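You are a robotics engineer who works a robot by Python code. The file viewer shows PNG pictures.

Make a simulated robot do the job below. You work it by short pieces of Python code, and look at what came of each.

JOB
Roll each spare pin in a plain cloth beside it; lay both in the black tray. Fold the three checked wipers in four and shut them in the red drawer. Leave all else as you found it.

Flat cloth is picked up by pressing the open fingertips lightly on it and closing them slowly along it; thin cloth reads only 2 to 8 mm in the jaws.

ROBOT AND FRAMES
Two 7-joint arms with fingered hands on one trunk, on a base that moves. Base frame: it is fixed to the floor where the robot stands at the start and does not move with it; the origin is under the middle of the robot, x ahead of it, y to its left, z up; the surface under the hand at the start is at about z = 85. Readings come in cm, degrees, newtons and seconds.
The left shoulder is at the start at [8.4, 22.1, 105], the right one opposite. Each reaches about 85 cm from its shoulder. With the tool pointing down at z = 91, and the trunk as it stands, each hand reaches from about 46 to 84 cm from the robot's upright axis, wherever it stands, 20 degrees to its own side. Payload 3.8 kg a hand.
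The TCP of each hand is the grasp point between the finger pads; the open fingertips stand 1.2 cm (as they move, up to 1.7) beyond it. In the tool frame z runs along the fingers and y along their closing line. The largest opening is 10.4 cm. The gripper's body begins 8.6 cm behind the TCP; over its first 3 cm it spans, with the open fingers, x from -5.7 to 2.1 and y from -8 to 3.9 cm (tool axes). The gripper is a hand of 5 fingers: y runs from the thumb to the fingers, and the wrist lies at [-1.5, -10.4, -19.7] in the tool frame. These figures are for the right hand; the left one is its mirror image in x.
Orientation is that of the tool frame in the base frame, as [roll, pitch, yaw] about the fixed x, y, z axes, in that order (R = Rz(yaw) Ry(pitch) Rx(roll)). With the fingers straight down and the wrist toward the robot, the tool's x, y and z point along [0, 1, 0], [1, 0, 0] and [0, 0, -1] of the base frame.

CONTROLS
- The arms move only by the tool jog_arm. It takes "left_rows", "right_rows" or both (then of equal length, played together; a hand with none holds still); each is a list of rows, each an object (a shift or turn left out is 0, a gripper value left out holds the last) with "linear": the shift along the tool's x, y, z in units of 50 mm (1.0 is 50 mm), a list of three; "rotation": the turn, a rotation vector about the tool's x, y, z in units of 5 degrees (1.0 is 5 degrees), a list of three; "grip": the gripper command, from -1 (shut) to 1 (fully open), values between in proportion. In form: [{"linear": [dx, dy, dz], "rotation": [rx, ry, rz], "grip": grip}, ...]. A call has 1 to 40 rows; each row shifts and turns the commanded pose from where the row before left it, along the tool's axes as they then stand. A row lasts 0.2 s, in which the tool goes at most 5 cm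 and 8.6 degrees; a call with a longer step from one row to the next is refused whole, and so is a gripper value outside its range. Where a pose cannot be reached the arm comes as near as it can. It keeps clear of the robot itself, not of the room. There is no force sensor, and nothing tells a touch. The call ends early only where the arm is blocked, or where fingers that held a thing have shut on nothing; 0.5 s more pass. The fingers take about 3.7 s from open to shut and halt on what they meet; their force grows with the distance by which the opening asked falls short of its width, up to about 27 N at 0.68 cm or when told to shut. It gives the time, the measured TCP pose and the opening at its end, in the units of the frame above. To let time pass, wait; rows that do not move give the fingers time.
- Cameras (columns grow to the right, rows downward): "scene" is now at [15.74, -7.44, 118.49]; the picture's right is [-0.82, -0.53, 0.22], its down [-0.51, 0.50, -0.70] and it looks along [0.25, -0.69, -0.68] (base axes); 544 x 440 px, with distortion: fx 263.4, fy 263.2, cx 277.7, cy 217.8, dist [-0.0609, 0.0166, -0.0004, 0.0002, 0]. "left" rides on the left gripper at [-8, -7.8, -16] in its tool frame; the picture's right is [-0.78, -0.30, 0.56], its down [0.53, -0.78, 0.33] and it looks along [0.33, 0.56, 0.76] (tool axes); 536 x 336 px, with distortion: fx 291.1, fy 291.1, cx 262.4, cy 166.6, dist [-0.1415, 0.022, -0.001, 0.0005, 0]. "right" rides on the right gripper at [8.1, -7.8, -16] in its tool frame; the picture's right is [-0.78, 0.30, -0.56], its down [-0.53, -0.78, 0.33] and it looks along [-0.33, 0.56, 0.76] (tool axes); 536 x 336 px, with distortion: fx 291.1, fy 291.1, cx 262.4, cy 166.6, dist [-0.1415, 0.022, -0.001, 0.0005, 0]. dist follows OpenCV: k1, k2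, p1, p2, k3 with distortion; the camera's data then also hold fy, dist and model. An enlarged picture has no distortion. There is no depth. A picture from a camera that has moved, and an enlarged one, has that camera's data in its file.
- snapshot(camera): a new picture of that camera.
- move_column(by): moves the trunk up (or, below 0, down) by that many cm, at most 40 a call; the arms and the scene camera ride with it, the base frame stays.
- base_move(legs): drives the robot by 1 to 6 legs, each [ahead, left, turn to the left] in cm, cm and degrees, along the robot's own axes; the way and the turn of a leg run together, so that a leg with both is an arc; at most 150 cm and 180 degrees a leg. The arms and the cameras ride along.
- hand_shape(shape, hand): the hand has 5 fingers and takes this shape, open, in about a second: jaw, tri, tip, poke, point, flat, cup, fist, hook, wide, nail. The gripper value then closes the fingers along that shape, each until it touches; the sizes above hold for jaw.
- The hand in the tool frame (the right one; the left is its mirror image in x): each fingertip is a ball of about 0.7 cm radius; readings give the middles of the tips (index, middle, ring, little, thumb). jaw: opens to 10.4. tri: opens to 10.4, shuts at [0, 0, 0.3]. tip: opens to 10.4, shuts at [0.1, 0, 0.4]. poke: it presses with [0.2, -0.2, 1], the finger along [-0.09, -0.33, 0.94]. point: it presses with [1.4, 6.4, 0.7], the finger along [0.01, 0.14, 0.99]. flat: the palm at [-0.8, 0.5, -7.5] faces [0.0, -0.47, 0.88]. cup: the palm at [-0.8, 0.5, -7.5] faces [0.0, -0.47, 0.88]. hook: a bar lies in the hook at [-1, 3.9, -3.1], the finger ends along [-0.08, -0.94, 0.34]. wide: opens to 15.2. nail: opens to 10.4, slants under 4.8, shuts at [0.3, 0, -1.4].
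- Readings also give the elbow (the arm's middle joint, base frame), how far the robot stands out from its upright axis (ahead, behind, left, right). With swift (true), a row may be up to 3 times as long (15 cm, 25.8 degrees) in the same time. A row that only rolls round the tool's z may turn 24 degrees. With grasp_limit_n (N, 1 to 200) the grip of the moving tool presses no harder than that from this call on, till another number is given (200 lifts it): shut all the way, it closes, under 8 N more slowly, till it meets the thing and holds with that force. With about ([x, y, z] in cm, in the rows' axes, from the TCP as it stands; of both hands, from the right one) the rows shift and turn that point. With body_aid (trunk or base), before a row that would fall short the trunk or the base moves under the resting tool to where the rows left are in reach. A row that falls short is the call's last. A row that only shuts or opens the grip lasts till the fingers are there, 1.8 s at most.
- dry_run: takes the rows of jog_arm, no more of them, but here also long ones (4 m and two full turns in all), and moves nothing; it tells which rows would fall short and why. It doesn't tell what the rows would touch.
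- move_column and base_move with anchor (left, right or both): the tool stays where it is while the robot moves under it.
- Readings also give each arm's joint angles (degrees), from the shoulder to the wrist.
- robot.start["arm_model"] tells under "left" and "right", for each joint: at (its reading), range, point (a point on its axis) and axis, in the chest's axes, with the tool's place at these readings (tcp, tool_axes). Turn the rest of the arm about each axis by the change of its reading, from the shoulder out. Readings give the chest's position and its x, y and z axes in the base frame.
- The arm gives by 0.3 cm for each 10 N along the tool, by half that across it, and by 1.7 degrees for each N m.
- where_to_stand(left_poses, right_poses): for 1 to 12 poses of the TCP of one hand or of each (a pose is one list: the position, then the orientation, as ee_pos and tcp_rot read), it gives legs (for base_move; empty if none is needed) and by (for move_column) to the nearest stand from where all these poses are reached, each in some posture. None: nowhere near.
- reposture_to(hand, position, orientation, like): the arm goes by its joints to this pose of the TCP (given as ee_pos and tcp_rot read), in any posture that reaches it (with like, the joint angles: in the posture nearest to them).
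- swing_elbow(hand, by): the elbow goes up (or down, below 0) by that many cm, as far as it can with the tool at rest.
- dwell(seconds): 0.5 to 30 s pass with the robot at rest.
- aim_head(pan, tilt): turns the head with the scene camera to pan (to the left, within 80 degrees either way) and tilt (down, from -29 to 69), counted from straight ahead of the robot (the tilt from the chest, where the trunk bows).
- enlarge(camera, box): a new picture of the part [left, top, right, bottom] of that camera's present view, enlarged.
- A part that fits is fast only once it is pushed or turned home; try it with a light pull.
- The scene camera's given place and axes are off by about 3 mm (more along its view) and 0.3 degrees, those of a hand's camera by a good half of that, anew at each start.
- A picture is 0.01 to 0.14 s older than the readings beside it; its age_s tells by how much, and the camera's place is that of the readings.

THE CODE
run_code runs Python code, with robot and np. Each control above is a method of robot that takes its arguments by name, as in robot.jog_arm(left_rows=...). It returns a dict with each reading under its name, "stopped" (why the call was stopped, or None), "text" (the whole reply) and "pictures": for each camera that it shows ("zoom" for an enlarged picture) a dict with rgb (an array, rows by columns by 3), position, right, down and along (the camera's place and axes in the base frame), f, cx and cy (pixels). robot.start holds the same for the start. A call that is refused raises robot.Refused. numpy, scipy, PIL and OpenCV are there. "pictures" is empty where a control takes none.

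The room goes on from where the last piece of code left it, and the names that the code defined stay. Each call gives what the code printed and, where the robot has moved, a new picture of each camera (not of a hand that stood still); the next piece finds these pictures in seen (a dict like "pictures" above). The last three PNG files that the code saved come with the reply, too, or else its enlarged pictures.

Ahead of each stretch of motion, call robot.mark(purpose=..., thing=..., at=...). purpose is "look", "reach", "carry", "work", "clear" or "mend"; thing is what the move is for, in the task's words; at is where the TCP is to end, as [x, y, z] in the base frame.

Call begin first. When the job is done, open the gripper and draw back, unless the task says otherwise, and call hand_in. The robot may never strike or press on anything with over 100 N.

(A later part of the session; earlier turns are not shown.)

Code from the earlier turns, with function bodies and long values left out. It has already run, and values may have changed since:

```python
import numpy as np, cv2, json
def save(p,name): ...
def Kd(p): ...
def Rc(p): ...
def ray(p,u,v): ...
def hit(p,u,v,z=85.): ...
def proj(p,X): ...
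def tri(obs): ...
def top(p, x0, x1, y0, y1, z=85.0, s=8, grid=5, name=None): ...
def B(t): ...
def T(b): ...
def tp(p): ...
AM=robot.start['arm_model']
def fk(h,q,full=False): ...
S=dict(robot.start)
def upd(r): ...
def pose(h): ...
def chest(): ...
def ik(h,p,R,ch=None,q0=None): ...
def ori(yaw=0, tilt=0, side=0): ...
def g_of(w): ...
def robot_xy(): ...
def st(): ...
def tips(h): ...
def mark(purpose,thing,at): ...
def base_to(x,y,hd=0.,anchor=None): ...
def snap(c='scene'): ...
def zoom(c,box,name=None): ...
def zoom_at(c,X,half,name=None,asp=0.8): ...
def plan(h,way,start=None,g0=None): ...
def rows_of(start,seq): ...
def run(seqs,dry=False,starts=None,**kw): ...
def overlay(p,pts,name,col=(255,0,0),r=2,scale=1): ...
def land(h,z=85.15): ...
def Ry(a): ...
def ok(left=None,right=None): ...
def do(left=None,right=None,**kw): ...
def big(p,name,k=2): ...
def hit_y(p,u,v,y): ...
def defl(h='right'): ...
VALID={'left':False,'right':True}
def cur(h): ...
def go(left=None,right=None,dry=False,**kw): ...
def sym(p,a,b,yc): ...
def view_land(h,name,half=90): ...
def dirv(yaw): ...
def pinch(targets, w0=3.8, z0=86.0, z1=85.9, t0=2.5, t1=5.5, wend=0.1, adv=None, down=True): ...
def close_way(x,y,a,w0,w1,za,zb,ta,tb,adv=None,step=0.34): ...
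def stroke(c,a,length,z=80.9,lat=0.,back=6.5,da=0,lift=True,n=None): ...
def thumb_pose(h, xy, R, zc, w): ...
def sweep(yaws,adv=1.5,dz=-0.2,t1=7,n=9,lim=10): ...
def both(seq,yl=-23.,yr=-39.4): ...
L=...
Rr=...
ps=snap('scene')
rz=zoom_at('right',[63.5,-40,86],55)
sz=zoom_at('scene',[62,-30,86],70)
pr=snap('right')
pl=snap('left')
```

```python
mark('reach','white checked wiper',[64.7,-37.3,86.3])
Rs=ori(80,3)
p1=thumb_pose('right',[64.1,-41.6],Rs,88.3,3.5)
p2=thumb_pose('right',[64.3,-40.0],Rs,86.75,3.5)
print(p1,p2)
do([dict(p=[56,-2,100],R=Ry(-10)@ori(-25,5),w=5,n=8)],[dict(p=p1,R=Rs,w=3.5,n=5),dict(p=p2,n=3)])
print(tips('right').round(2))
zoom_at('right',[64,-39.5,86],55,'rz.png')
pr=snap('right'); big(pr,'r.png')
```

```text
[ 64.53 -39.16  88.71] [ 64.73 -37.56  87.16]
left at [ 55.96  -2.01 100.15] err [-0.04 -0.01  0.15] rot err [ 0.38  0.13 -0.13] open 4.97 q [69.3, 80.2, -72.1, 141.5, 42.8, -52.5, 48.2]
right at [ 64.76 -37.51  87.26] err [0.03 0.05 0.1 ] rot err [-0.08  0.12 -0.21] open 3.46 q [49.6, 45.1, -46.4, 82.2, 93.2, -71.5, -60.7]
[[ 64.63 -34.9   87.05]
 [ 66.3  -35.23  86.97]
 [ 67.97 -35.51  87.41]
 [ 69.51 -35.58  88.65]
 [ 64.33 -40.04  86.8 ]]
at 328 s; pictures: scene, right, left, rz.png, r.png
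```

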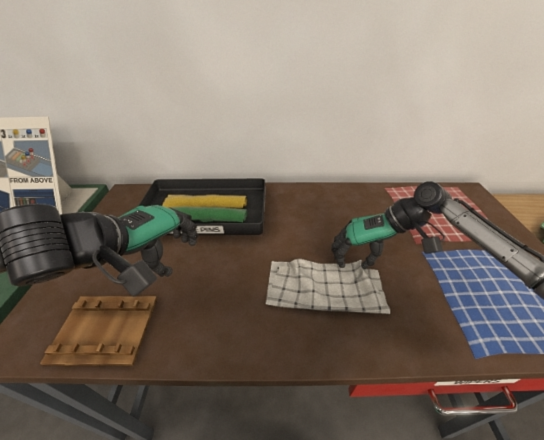

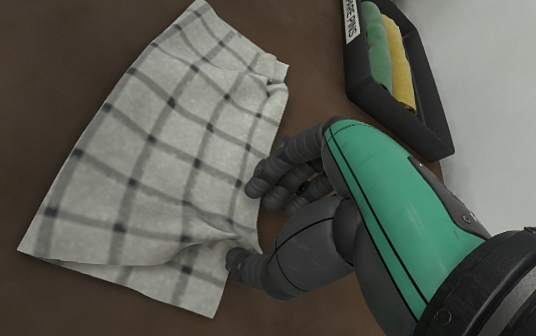

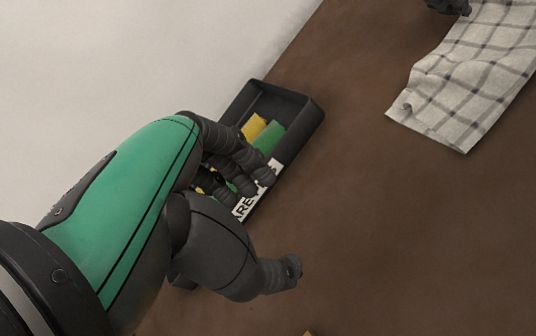

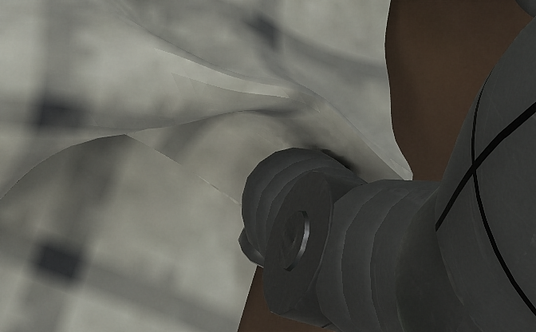

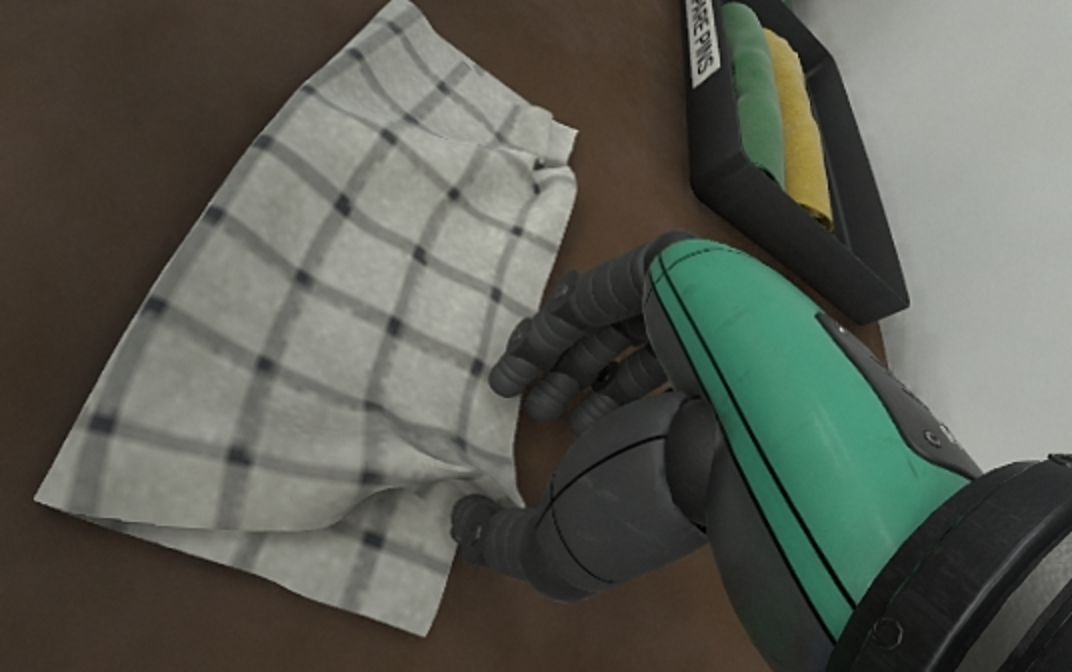

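```python
mark('work','white checked wiper',[64.0,-39.0,86.1])
Rs=ori(80,2.5)
p3=thumb_pose('right',[64.2,-39.6],Rs,86.3,3.5)
p4=thumb_pose('right',[64.2,-39.6],Rs,85.55,3.5)
d=dirv(80)
p5=p4-np.r_[d[0],d[1],0]*1.7
do(None,[dict(p=p3,R=Rs,n=2),dict(p=p4,n=2),dict(n=1),dict(p=p5,R=ori(80,2),w=6.9,n=8)])
print(tips('right').round(2))
pr=snap('right'); big(pr,'r.png')
zoom_at('scene',[62,-32,86],70,'sz.png')
```

```text
right at [ 64.33 -38.82  86.5 ] err [-0.01  0.01  0.56] rot err [-0.61  0.01 -0.11] open 6.8 q [48.9, 46.0, -46.4, 82.2, 92.5, -71.8, -61.5]
[[ 64.47 -35.05  86.18]
 [ 66.06 -35.24  86.29]
 [ 67.77 -35.72  86.55]
 [ 69.12 -35.84  87.76]
 [ 63.5  -43.33  86.1 ]]
at 332 s; pictures: scene, right, r.png, sz.png
```

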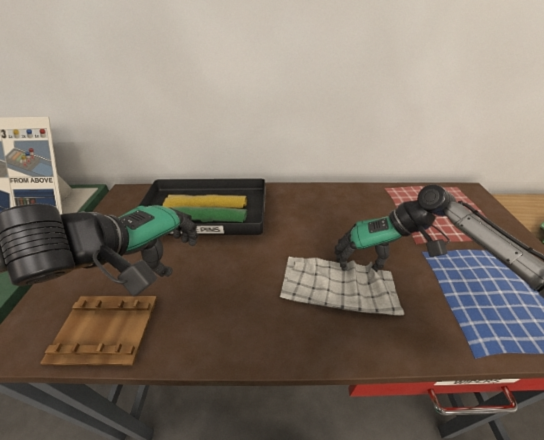

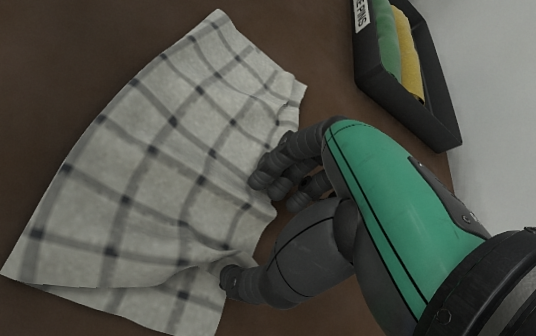

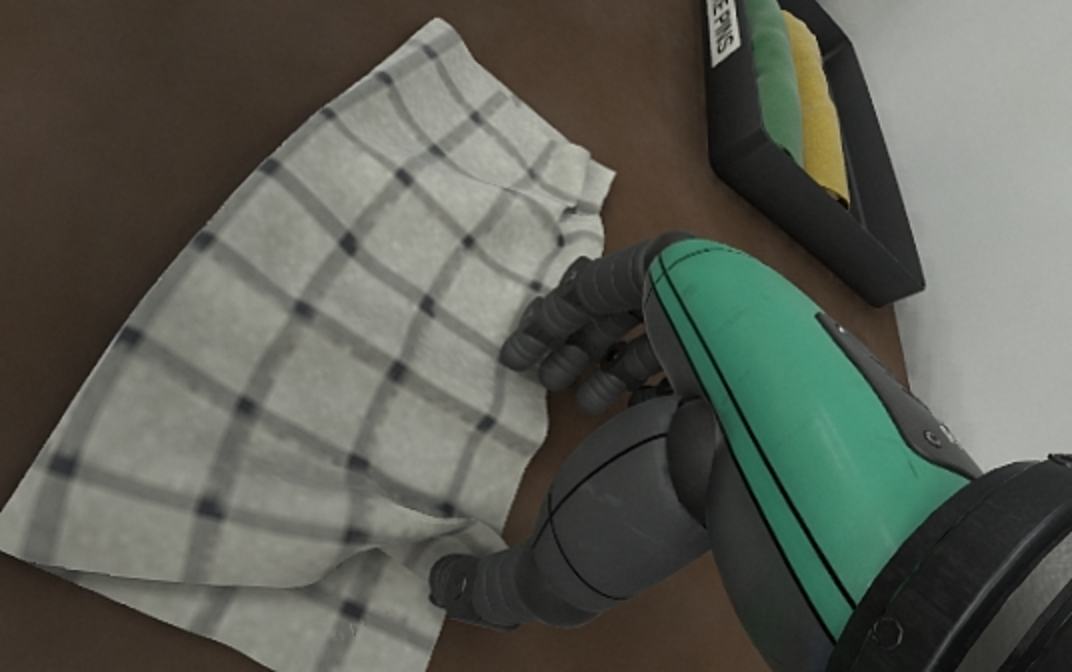

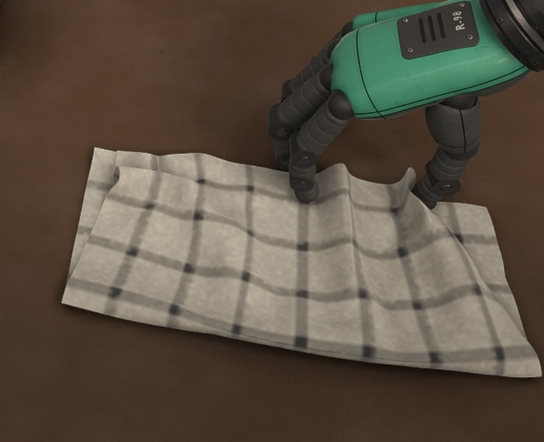

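```python
mark('mend','white checked wiper',[64.0,-40.3,86.1])
p=cur('right')[0]; print(p)
Rs=ori(80,-1.8)
pa=np.array([p[0],p[1],86.02]); pb=pa-np.r_[d[0],d[1],0]*1.55
for q,w in((pa,6.9),(pb,10)):
    print((q+Rs@np.array([0,-(w/2+.75),.28])).round(2),(q+Rs@np.array([.6,(w/2+.7),.35])).round(2))
do(None,[dict(p=pa,R=Rs,n=2),dict(n=1),dict(p=pb,R=ori(80,-1.2),w=10,n=8)])
print(tips('right').round(2), S['right_fingertips'])
pr=snap('right'); big(pr,'r.png')
zoom_at('scene',[62,-34,86],70,'sz.png')
```

```text
[ 64.34 -38.83  85.94]
[ 63.61 -42.97  85.87] [ 64.46 -34.65  85.54]
[ 63.07 -46.02  85.92] [ 64.46 -34.65  85.49]
right at [ 64.13 -40.19  86.42] err [0.07 0.16 0.4 ] rot err [ 0.69 -0.12 -0.31] open 9.76 q [49.0, 47.2, -46.5, 82.4, 91.7, -72.8, -61.4]
[[ 64.58 -34.38  86.08]
 [ 66.4  -34.07  86.04]
 [ 67.91 -34.89  86.18]
 [ 69.43 -35.42  88.28]
 [ 63.13 -45.77  86.22]] [[0.6, 5.8, 0.29], [-1.14, 6.43, 0.32], [-2.77, 5.89, 0.19], [-4.36, 5.63, -1.91], [-0.01, -5.67, 0.25]]
at 335 s; pictures: scene, right, r.png, sz.png
```

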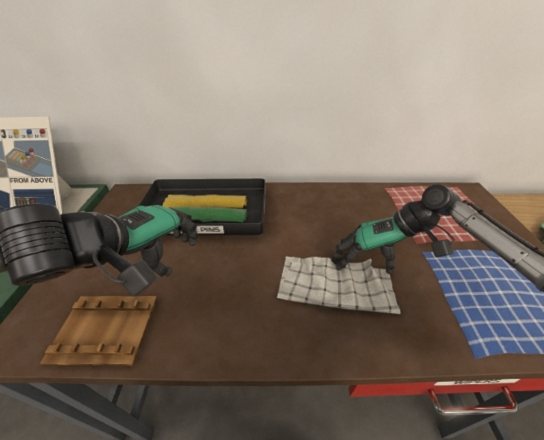

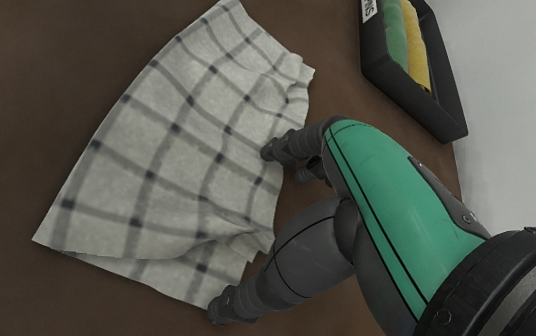

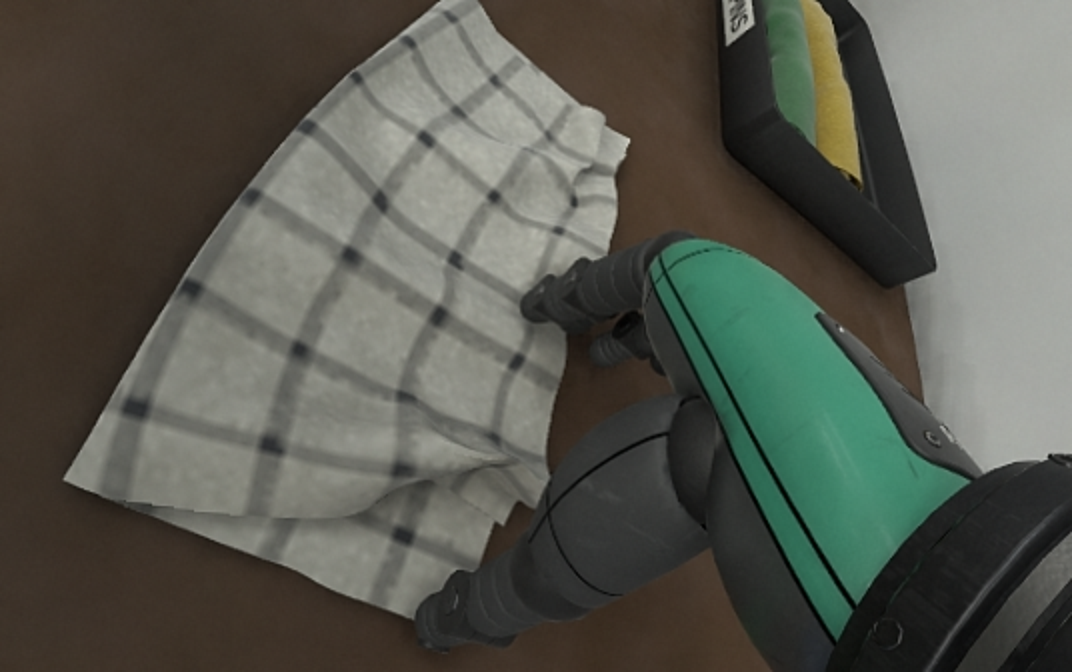

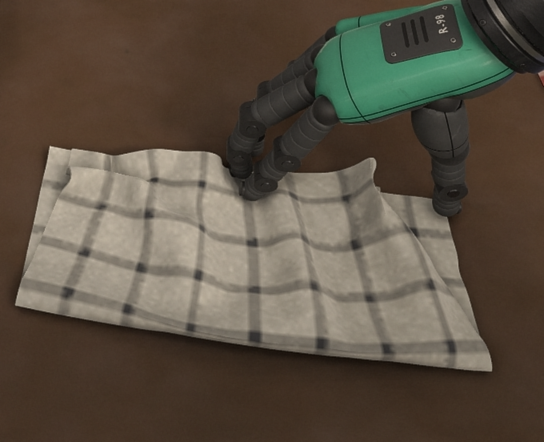

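```python
sz=zoom_at('scene',[62,-34,86],70)
for n,(u,v) in dict(spineL=(15,304),spineR=(491,371),farL=(50,146),farR=(447,200)).items(): print(n,hit(sz,u,v,85.2).round(1))
pr=snap('right'); print('spineR',hit(pr,65/2,478/2,85.3).round(1),'farR',hit(pr,415/2,622/2,85.1).round(1),'farL',hit(pr,629/2,139/2,85.1).round(1))
cp,cR=chest()
for bx in (0,-4,-8):
  for dz in (0,-10):
    ch=(np.array([bx-0.2,-18.6,cp[2]+dz]),cR)
    print(bx,dz)
    for p,R in [([40,-30,85.6],ori(0,55)),([40,-30,85.6],ori(0,45)),([63,-30,87],ori(0,0)),([63,-30,87],ori(0,-10)),([58,-37,86.3],ori(81,2))]:
        print('   ',ik('right',p,R,ch))
print(np.array(AM['right']['range']).tolist())
```

```text
spineL [ 56.8 -18.8  85.2]
spineR [ 52.5 -44.1  85.2]
farL [ 68.4 -21.2  85.2]
farR [ 63.9 -45.6  85.2]
spineR [ 52.5 -45.   85.3] farR [ 62.6 -46.2  85.1] farL [ 68.8 -21.1  85.1]
0 0
    (array([-27.,  21., -29., 120.,  77.,  36., -75.]), 0.0, array([ -9., -50.,  95.]))
    (array([ -26.,   22.,  -29.,  126.,  105.,   36., -100.]), 0.0, array([ -8., -50.,  95.]))
    (array([ 51.,  21., -46.,  79.,  22., -71.,  38.]), 0.0, array([ 25., -49., 102.]))
    (array([ 61.,  20., -54.,  68.,  37., -75.,  37.]), 0.0, array([ 28., -49., 106.]))
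    (array([ 60.,  33., -51.,  60.,  93., -74., -70.]), 0.0, array([ 26., -55., 107.]))
0 -10
    (array([ -28.,   22.,  -28.,  138.,  101.,   35., -104.]), 0.01, array([ -9., -50.,  86.]))
    (array([ -13.,   36.,  -38.,  142.,  125.,   57., -113.]), 0.49, array([ -2., -57.,  86.]))
    (array([ 63.,  25., -50.,  84.,  33., -81.,  41.]), 0.0, array([ 28., -51.,  98.]))
    (array([ 73.,  24., -60.,  73.,  47., -83.,  40.]), 0.0, array([ 30., -50., 102.]))
    (array([ 68.,  38., -52.,  67.,  97., -80., -61.]), 0.0, array([ 26., -57., 101.]))
-4 0
    (array([-22.,  15., -25., 116.,  79.,  29., -78.]), 0.0, array([-11., -47.,  94.]))
    (array([ -16.,   24.,  -31.,  122.,  113.,   38., -103.]), 0.0, array([ -8., -51.,  94.]))
    (array([ 58.,  17., -49.,  65.,  26., -66.,  36.]), 0.0, array([ 24., -47., 105.]))
    (array([ 69.,  14., -59.,  51.,  41., -68.,  32.]), 0.0, array([ 26., -45., 109.]))
    (array([ 68.,  23., -51.,  39.,  92., -77., -79.]), 0.0, array([ 25., -50., 110.]))
-4 -10
    (array([ -17.,   23.,  -29.,  133.,  111.,   38., -107.]), 0.01, array([ -8., -51.,  84.]))
    (array([-26.,  -4., -19., 138., -34., -29.,  20.]), 0.01, array([-13., -38.,  84.]))
    (array([ 68.,  20., -52.,  71.,  34., -76.,  37.]), 0.0, array([ 26., -49.,  99.]))
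    (array([ 78.,  17., -60.,  57.,  48., -78.,  33.]), 0.0, array([ 27., -47., 104.]))
    (array([ 75.,  29., -54.,  49.,  96., -82., -69.]), 0.0, array([ 25., -53., 103.]))
-8 0
    (array([-15.,  12., -23., 111.,  83.,  26., -81.]), 0.0, array([-12., -45.,  92.]))
    (array([-22., -17.,  -8., 117., -10.,  -9.,  -9.]), 0.01, array([-14., -32.,  94.]))
    (array([ 68.,  11., -56.,  46.,  33., -57.,  32.]), 0.0, array([ 22., -44., 109.]))
    (array([ 81.,  -2., -71.,  14.,  60., -55.,  18.]), 0.16, array([ 24., -37., 114.]))
    (array([ 77.,  11., -47.,  11.,  88., -77., -92.]), 1.66, array([ 24., -44., 114.]))
-8 -10
    (array([  -7.,   26.,  -31.,  128.,  118.,   42., -108.]), 0.0, array([ -7., -52.,  84.]))
    (array([-16.,  -2., -18., 132., -32., -33.,  21.]), 0.01, array([-12., -39.,  82.]))
    (array([ 75.,  15., -55.,  55.,  38., -69.,  32.]), 0.0, array([ 23., -46., 102.]))
    (array([ 86.,   6., -66.,  32.,  55., -69.,  24.]), 0.0, array([ 25., -41., 107.]))
    (array([ 86.,  12., -51.,  12.,  91., -85., -85.]), 0.41, array([ 25., -45., 108.]))
[[-66.0, 170.0], [-23.0, 147.0], [-147.0, 147.0], [2.0, 144.0], [-164.0, 164.0], [-115.0, 115.0], [-172.0, 172.0]]
at 335 s; pictures: 603_zoom.png
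```

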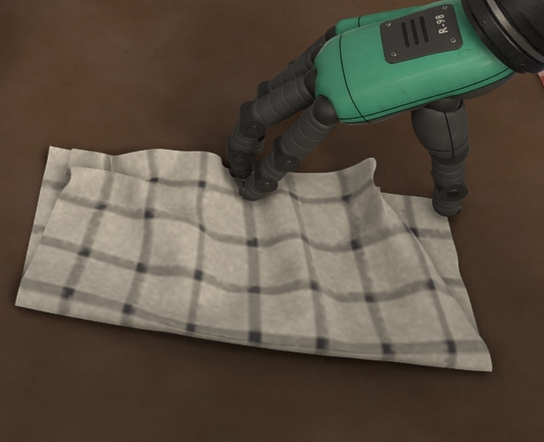

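```python
def dv(a): return np.array([np.cos(np.radians(a)),np.sin(np.radians(a))])
def swing(P0,a0,P1,a1,back,off,z,n=14,tilt=0.7):
    way=[]
    for i in range(1,n+1):
        s=i/n; s=s*s*(3-2*s)*0.5+0.5*s
        P=np.array(P0)*(1-s)+np.array(P1)*s; a=a0*(1-s)+a1*s
        q=P-back*dv(a)+off*dv(a+90)
        way.append(dict(p=[q[0],q[1],z],R=ori(a,tilt),n=1))
    return way
P0=np.array([62.6,-20.3]); a0=79.6
q0=P0-16.35*dv(a0)+1.0*dv(a0+90); print(q0)
p=cur('right')[0]
mark('reach','white checked wiper',[q0[0],q0[1],86])
do(None,[dict(p=[p[0],p[1],88.6],R=ori(80,0.7),n=2),dict(p=[q0[0]+.5,q0[1]-.3,88.6],n=3),dict(p=[q0[0],q0[1],86.6],R=ori(a0,.7),n=2),dict(p=[q0[0],q0[1],86.0],n=2)])
print(tips('right').round(2))
way=swing(P0,a0,[63.9,-24],0,16.35,1.0,86.0,n=16)
print(ok(None,way))
pr=snap('right'); big(pr,'r.png')
```

```text
[ 58.66 -36.2 ]
right at [ 58.69 -36.11  86.34] err [0.03 0.09 0.34] rot err [-0.    0.    0.09] open 9.54 q [42.6, 53.0, -47.4, 98.6, 90.4, -66.1, -52.1]
[[ 59.11 -30.59  85.97]
 [ 60.8  -30.7   85.97]
 [ 62.47 -30.81  86.22]
 [ 63.92 -31.41  88.21]
 [ 57.68 -41.83  86.11]]
True
at 337 s; pictures: scene, right, r.png
```

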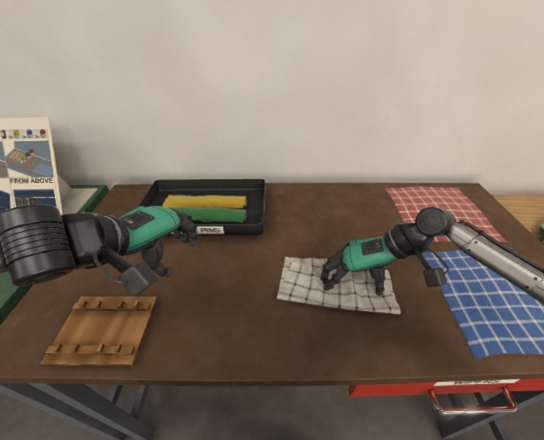

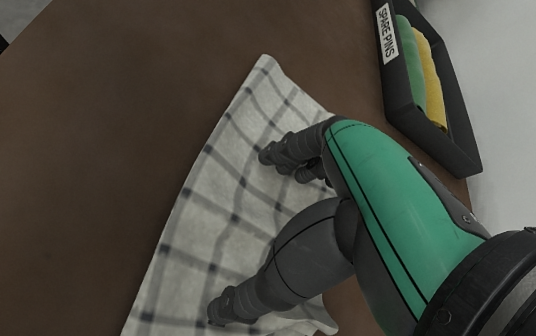

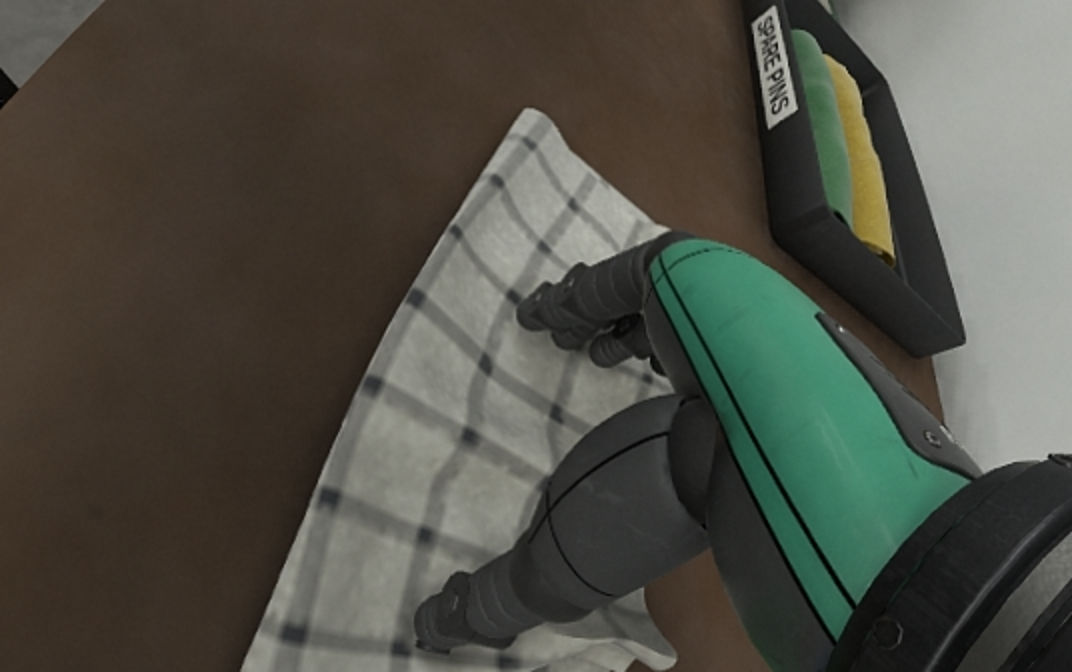

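```python
mark('work','white checked wiper',[47.5,-23,86])
way=swing(P0,a0,[63.9,-24],0,16.35,1.0,85.88,n=16,tilt=1.3)
do(None,way); print(tips('right').round(2))
ps=snap('scene'); top(ps,34,70,-46,-6,s=22,name='t.png')
pr=snap('right'); big(pr,'r.png')
pl=snap('left'); big(pl,'l.png')
```

```text
right at [ 47.58 -22.81  86.05] err [0.03 0.19 0.17] rot err [ 0.2   0.3  -0.11] open 9.22 q [20.6, 30.3, -57.3, 133.2, -3.5, -96.1, 61.6]
[[ 53.09 -22.24  85.71]
 [ 53.25 -23.88  85.83]
 [ 53.47 -25.59  85.95]
 [ 53.12 -27.13  87.93]
 [ 42.17 -22.71  85.78]]
at 342 s; pictures: scene, right, t.png, r.png, l.png
```

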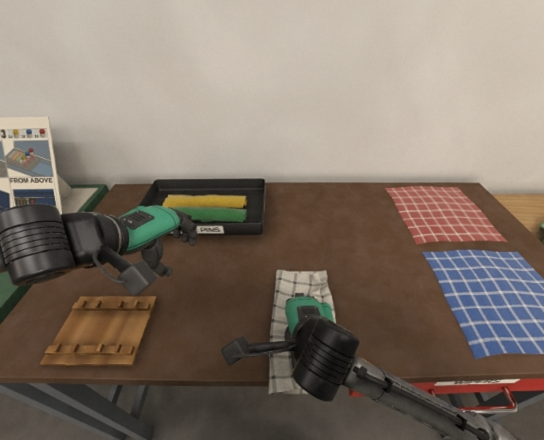

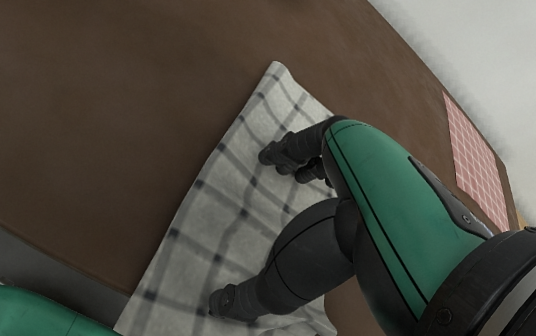

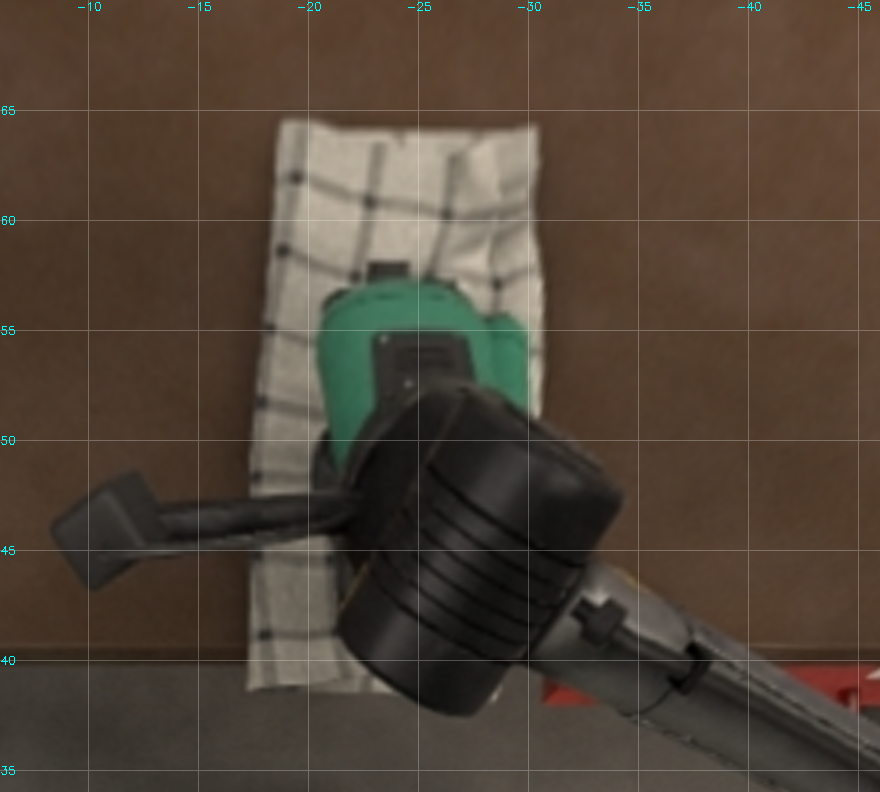

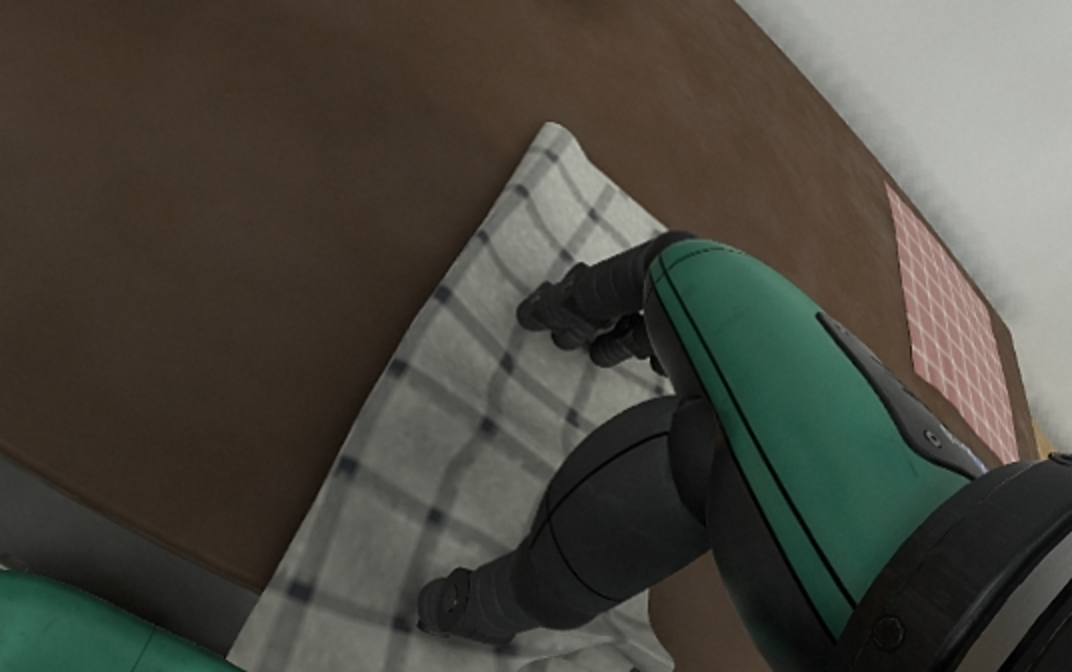

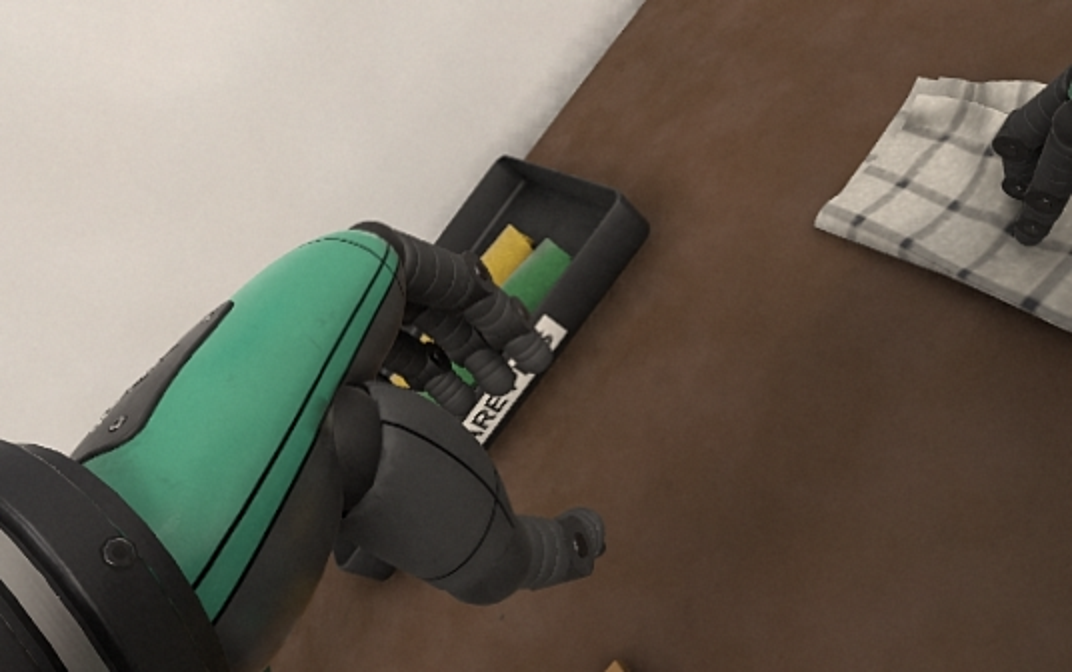

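```python
print('edge',[hit(pr,u/2,v/2,85).round(2) for u,v in((0,436),(130,508),(262,578))],[hit(pr,u/2,v/2,83).round(2) for u,v in((0,454),(130,528),(258,596))])
mark('clear','white checked wiper',[31,-19.5,91])
p=cur('right')[0]
do(None,[dict(p=[p[0],p[1],88],n=2),dict(p=[p[0],p[1],91],R=ori(0,12),w=6,n=3)])
base_to(-4,-15); VALID['left']=VALID['right']=False; st()
ps=snap('scene'); zoom_at('scene',[48,-24,85],70,'sz.png')
pr=snap('right'); big(pr,'r.png')
```

```text
edge [array([ 40.89, -10.42,  85.  ]), array([ 40.89, -13.94,  85.  ]), array([ 40.79, -17.7 ,  85.  ])] [array([ 40.65, -10.18,  83.  ]), array([ 40.58, -14.11,  83.  ]), array([ 40.43, -18.16,  83.  ])]
right at [ 47.52 -22.88  91.2 ] err [-0.03  0.12  0.2 ] rot err [ 0.1   0.2  -0.21] open 6.37 q [22.8, 31.7, -61.7, 141.0, -13.8, -99.3, 63.1]
t 345.2 stop None base [ -3.27 -15.11  -0.21] chest [ -3.33 -15.07 120.78]
left [40.13  1.63 99.97] y [ 0.88 -0.42  0.23] z [ 0.24 -0.03 -0.97] open 4.97 q [69.4, 80.1, -72.1, 141.4, 42.9, -52.5, 48.1]
right [ 31.72 -19.21  91.05] y [ 0.98 -0.    0.2 ] z [ 0.2   0.   -0.98] open 5.98 q [22.9, 31.6, -61.7, 140.8, -13.8, -99.3, 63.0]
at 345 s; pictures: scene, right, left, sz.png, r.png
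```

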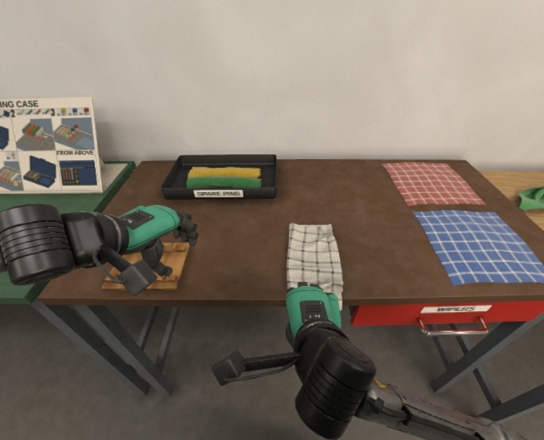

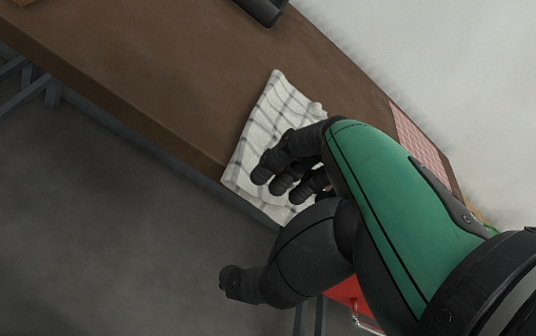

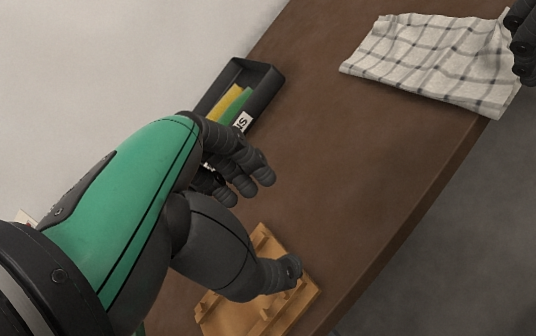

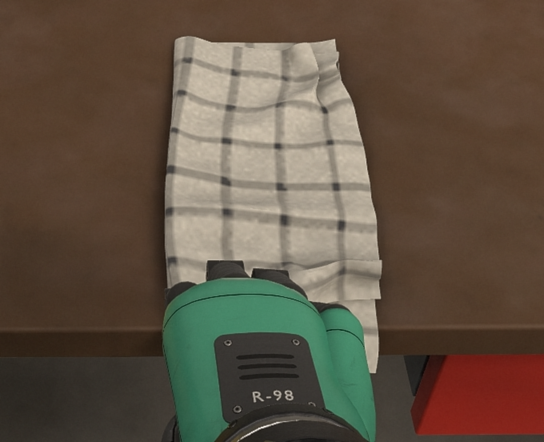

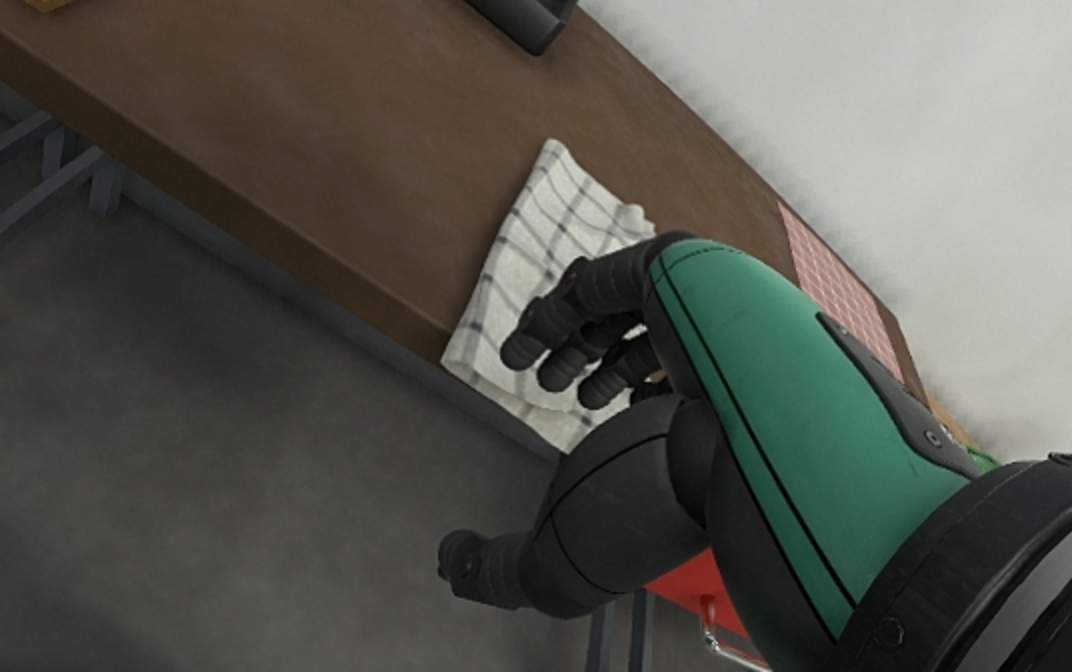

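```python
pl=snap('left'); 
print('edge top R',[hit(pr,u/2,v/2,85).round(2) for u,v in((0,25),(230,182),(445,331))])
print('edge top L',[hit(pl,u,v,85).round(2) for u,v in((482,114),(400,222),(318,330))])
print('corner',tri([(pr,441/2,362/2),(pl,500,119)]))
top(pr,35,48,-33,-15,z=85.3,s=50,grid=1,name='t.png')
top(pl,35,68,-33,-13,z=85.3,s=28,grid=1,name='t2.png');
```

```text
edge top R [array([40.32,  6.23, 85.  ]), array([40.3 , -5.67, 85.  ]), array([ 39.95, -17.52,  85.  ])]
edge top L [array([ 39.9, -18.1,  85. ]), array([40.54, -4.26, 85.  ]), array([40.17,  9.58, 85.  ])]
corner (array([ 37.8 , -17.78,  85.46]), [array([ 0.5, -0.1]), array([0.1, 0.5])])
at 345 s; pictures: t.png, t2.png
```

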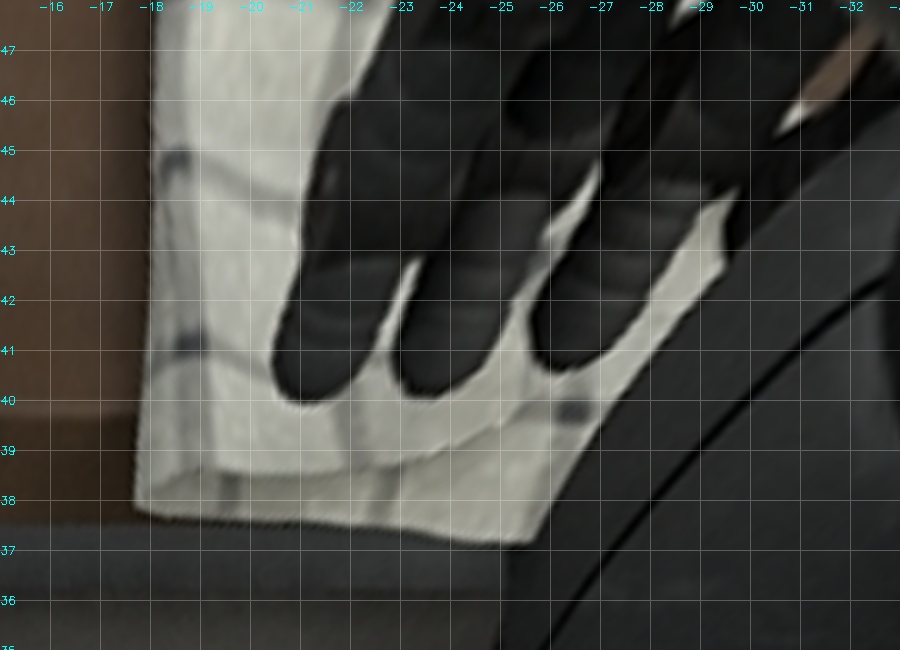

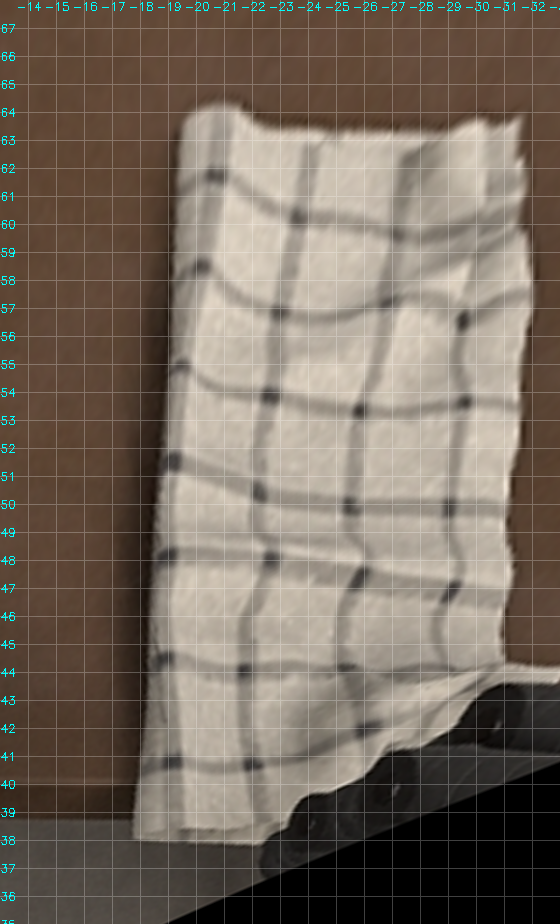

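```python
def fpose(F,R,w): return np.array(F,float)-R@np.array([0,w/2+0.7,0.35])
Re=ori(0,50); yg=-23.4
mark('reach','white checked wiper',[39.4,yg,85.7])
way=[dict(p=fpose([37.5,yg,89],Re,5.5),R=Re,w=5.5,n=7),dict(p=fpose([40.9,yg,86.9],Re,4.2),w=4.2,n=4)]
for w in way: print(w['p'].round(1))
do(None,way); st(); print(tips('right').round(2))
pr=snap('right'); big(pr,'r.png')
zoom_at('right',[39.5,yg,85],70,'rz.png')
zoom_at('left',[39.5,yg,85],70,'lz.png')
```

```text
[ 35.  -23.4  86.6]
[ 38.8 -23.4  85. ]
right at [ 38.54 -23.35  85.15] err [-0.29  0.05  0.17] rot err [-0.1  -0.2   0.09] open 4.21 q [18.3, 43.0, -74.5, 118.4, -66.0, -72.8, 99.3]
t 348.1 stop None base [ -3.28 -15.11  -0.21] chest [ -3.72 -14.98 120.78]
left [ 39.8    1.72 100.12] y [ 0.87 -0.42  0.24] z [ 0.25 -0.03 -0.97] open 4.97 q [69.4, 80.1, -72.1, 141.4, 43.0, -52.6, 48.1]
right [ 38.54 -23.35  85.15] y [0.64 0.   0.77] z [ 0.77  0.   -0.64] open 4.21 q [18.3, 43.0, -74.5, 118.4, -66.0, -72.8, 99.3]
[[ 40.61 -22.8   87.06]
 [ 40.59 -24.41  87.01]
 [ 40.52 -26.17  87.34]
 [ 39.61 -27.6   88.31]
 [ 36.95 -23.31  82.8 ]]
at 348 s; pictures: scene, right, left, r.png, rz.png, lz.png
```

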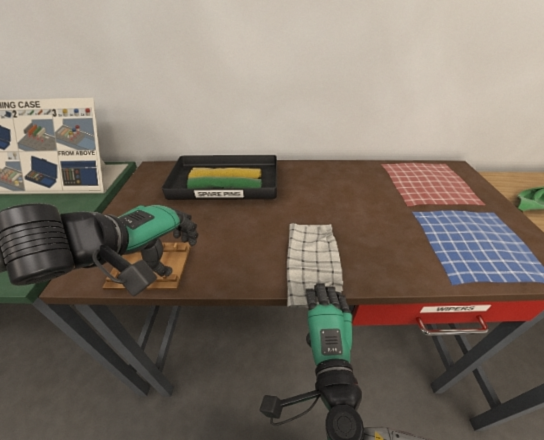

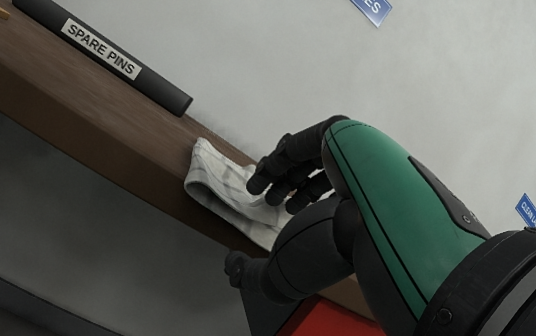

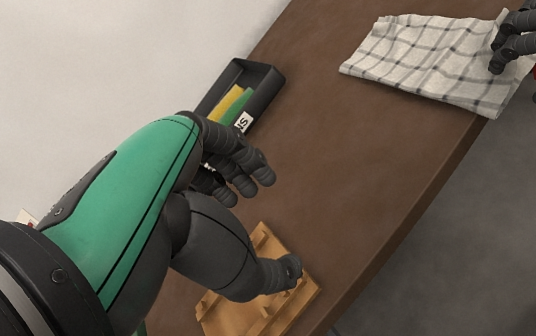

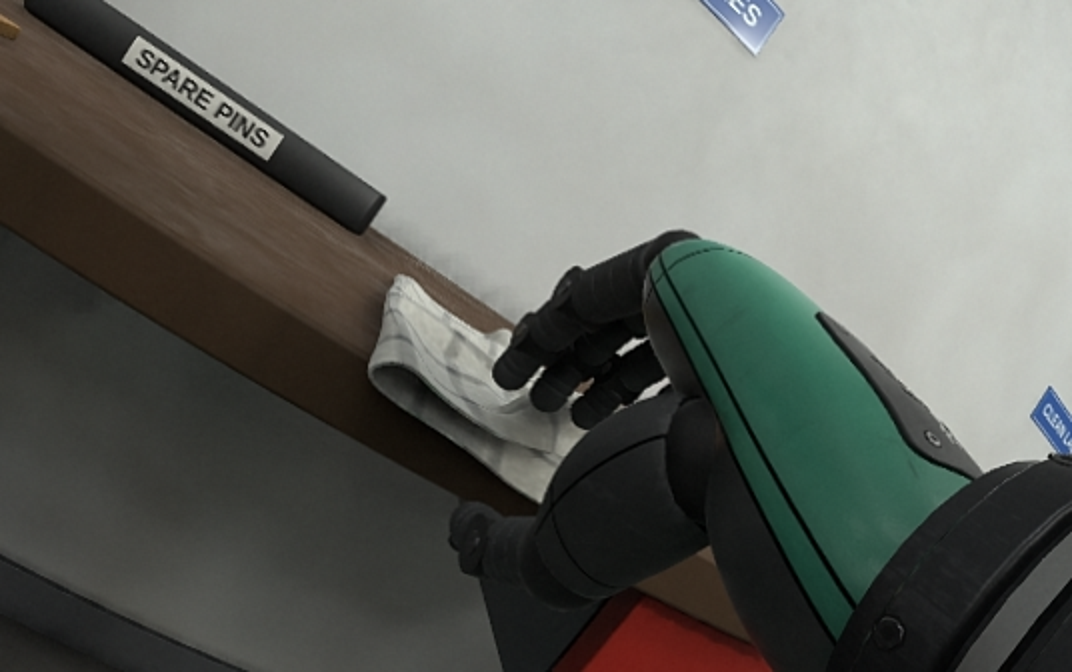

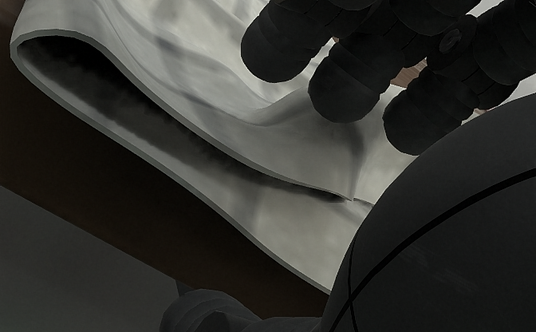

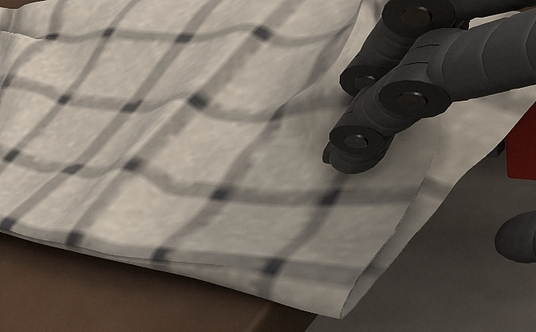

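```python
mark('reach','white checked wiper',[39.5,yg,85.6])
way=[dict(p=fpose([41.1,yg,85.7],Re,4.0),w=4.0,n=2),dict(p=fpose([40.3,yg,85.75],Re,2.2),w=2.2,n=4),dict(p=fpose([40.2,yg,85.85],Re,0),w=0,n=5),dict(n=2)]
do(None,way,grasp_limit_n=10); print(S['right_fingertips']); print(tips('right').round(2))
zoom_at('right',[39.5,yg,85],70,'rz.png')
zoom_at('left',[39.5,yg,85],70,'lz.png')
```

```text
right at [ 39.13 -23.35  85.7 ] err [-0.35  0.05  0.16] rot err [-0.1  -0.1   0.09] open 0.0 q [18.6, 43.0, -73.5, 118.9, -64.9, -72.1, 98.3]
[[0.76, 0.31, 0.43], [-1.13, 0.11, 0.51], [-2.78, -0.03, 0.06], [-4.25, 0.09, -1.21], [-0.07, -0.71, 0.41]]
[[ 39.66 -22.59  85.66]
 [ 39.6  -24.48  85.46]
 [ 39.17 -26.13  85.64]
 [ 38.27 -27.6   86.55]
 [ 38.99 -23.42  84.89]]
at 351 s; pictures: scene, right, rz.png, lz.png
```

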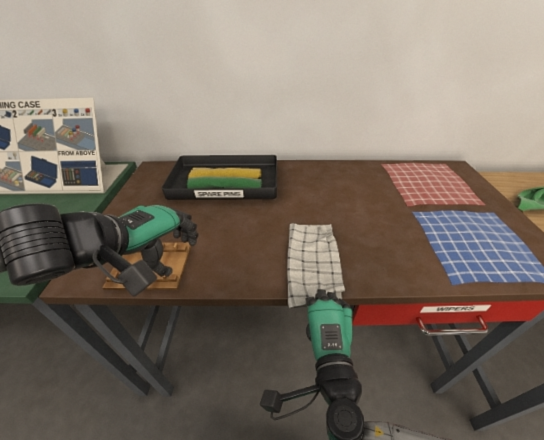

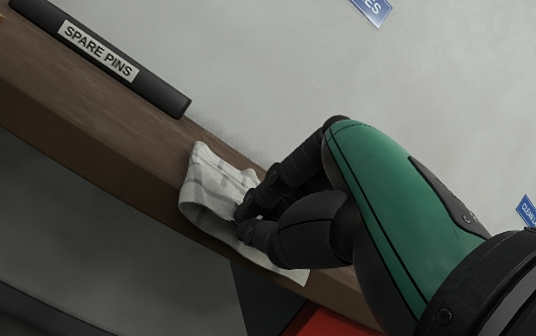

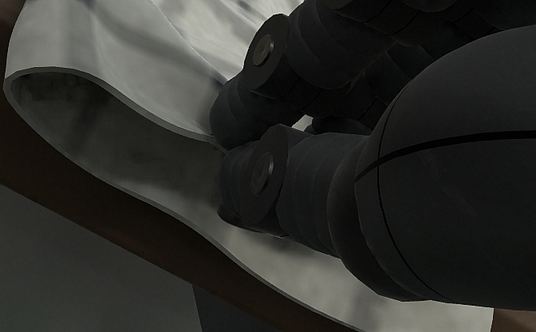

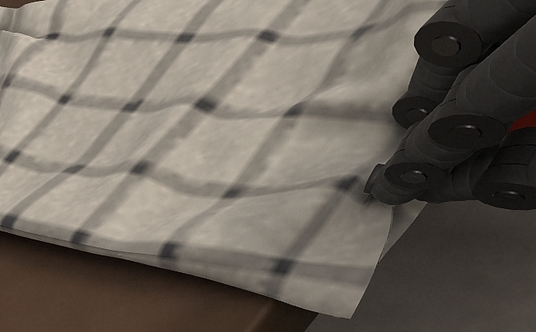

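```python
def tpose(Tm,R,w): return np.array(Tm,float)-R@np.array([0,-(w/2+0.75),0.28])
mark('mend','white checked wiper',[37.5,yg,83.8])
way=[dict(p=tpose([38.9,yg,84.8],Re,3.0),w=3.0,n=5),dict(p=tpose([36.0,yg,84.6],Re,4.5),w=4.5,n=3),dict(p=tpose([36.2,yg,81.8],Re,5.5),w=5.5,n=3)]
do(None,way); print(tips('right').round(2))
pr=snap('right'); big(pr,'r.png'); pl=snap('left')
rz=zoom_at('right',[39,yg,85],70,'rz.png')
lz=zoom_at('left',[39.5,yg,85],70,'lz.png')
```

```text
right at [ 37.96 -23.31  84.77] err [-0.27  0.09  0.11] rot err [-0.1  -0.2   0.09] open 5.36 q [17.5, 43.1, -74.9, 118.3, -67.0, -73.2, 99.8]
[[ 40.54 -22.79  87.23]
 [ 40.5  -24.32  87.24]
 [ 40.27 -26.18  87.46]
 [ 39.42 -27.57  88.42]
 [ 35.91 -23.33  81.86]]
at 354 s; pictures: scene, right, r.png, rz.png, lz.png
```

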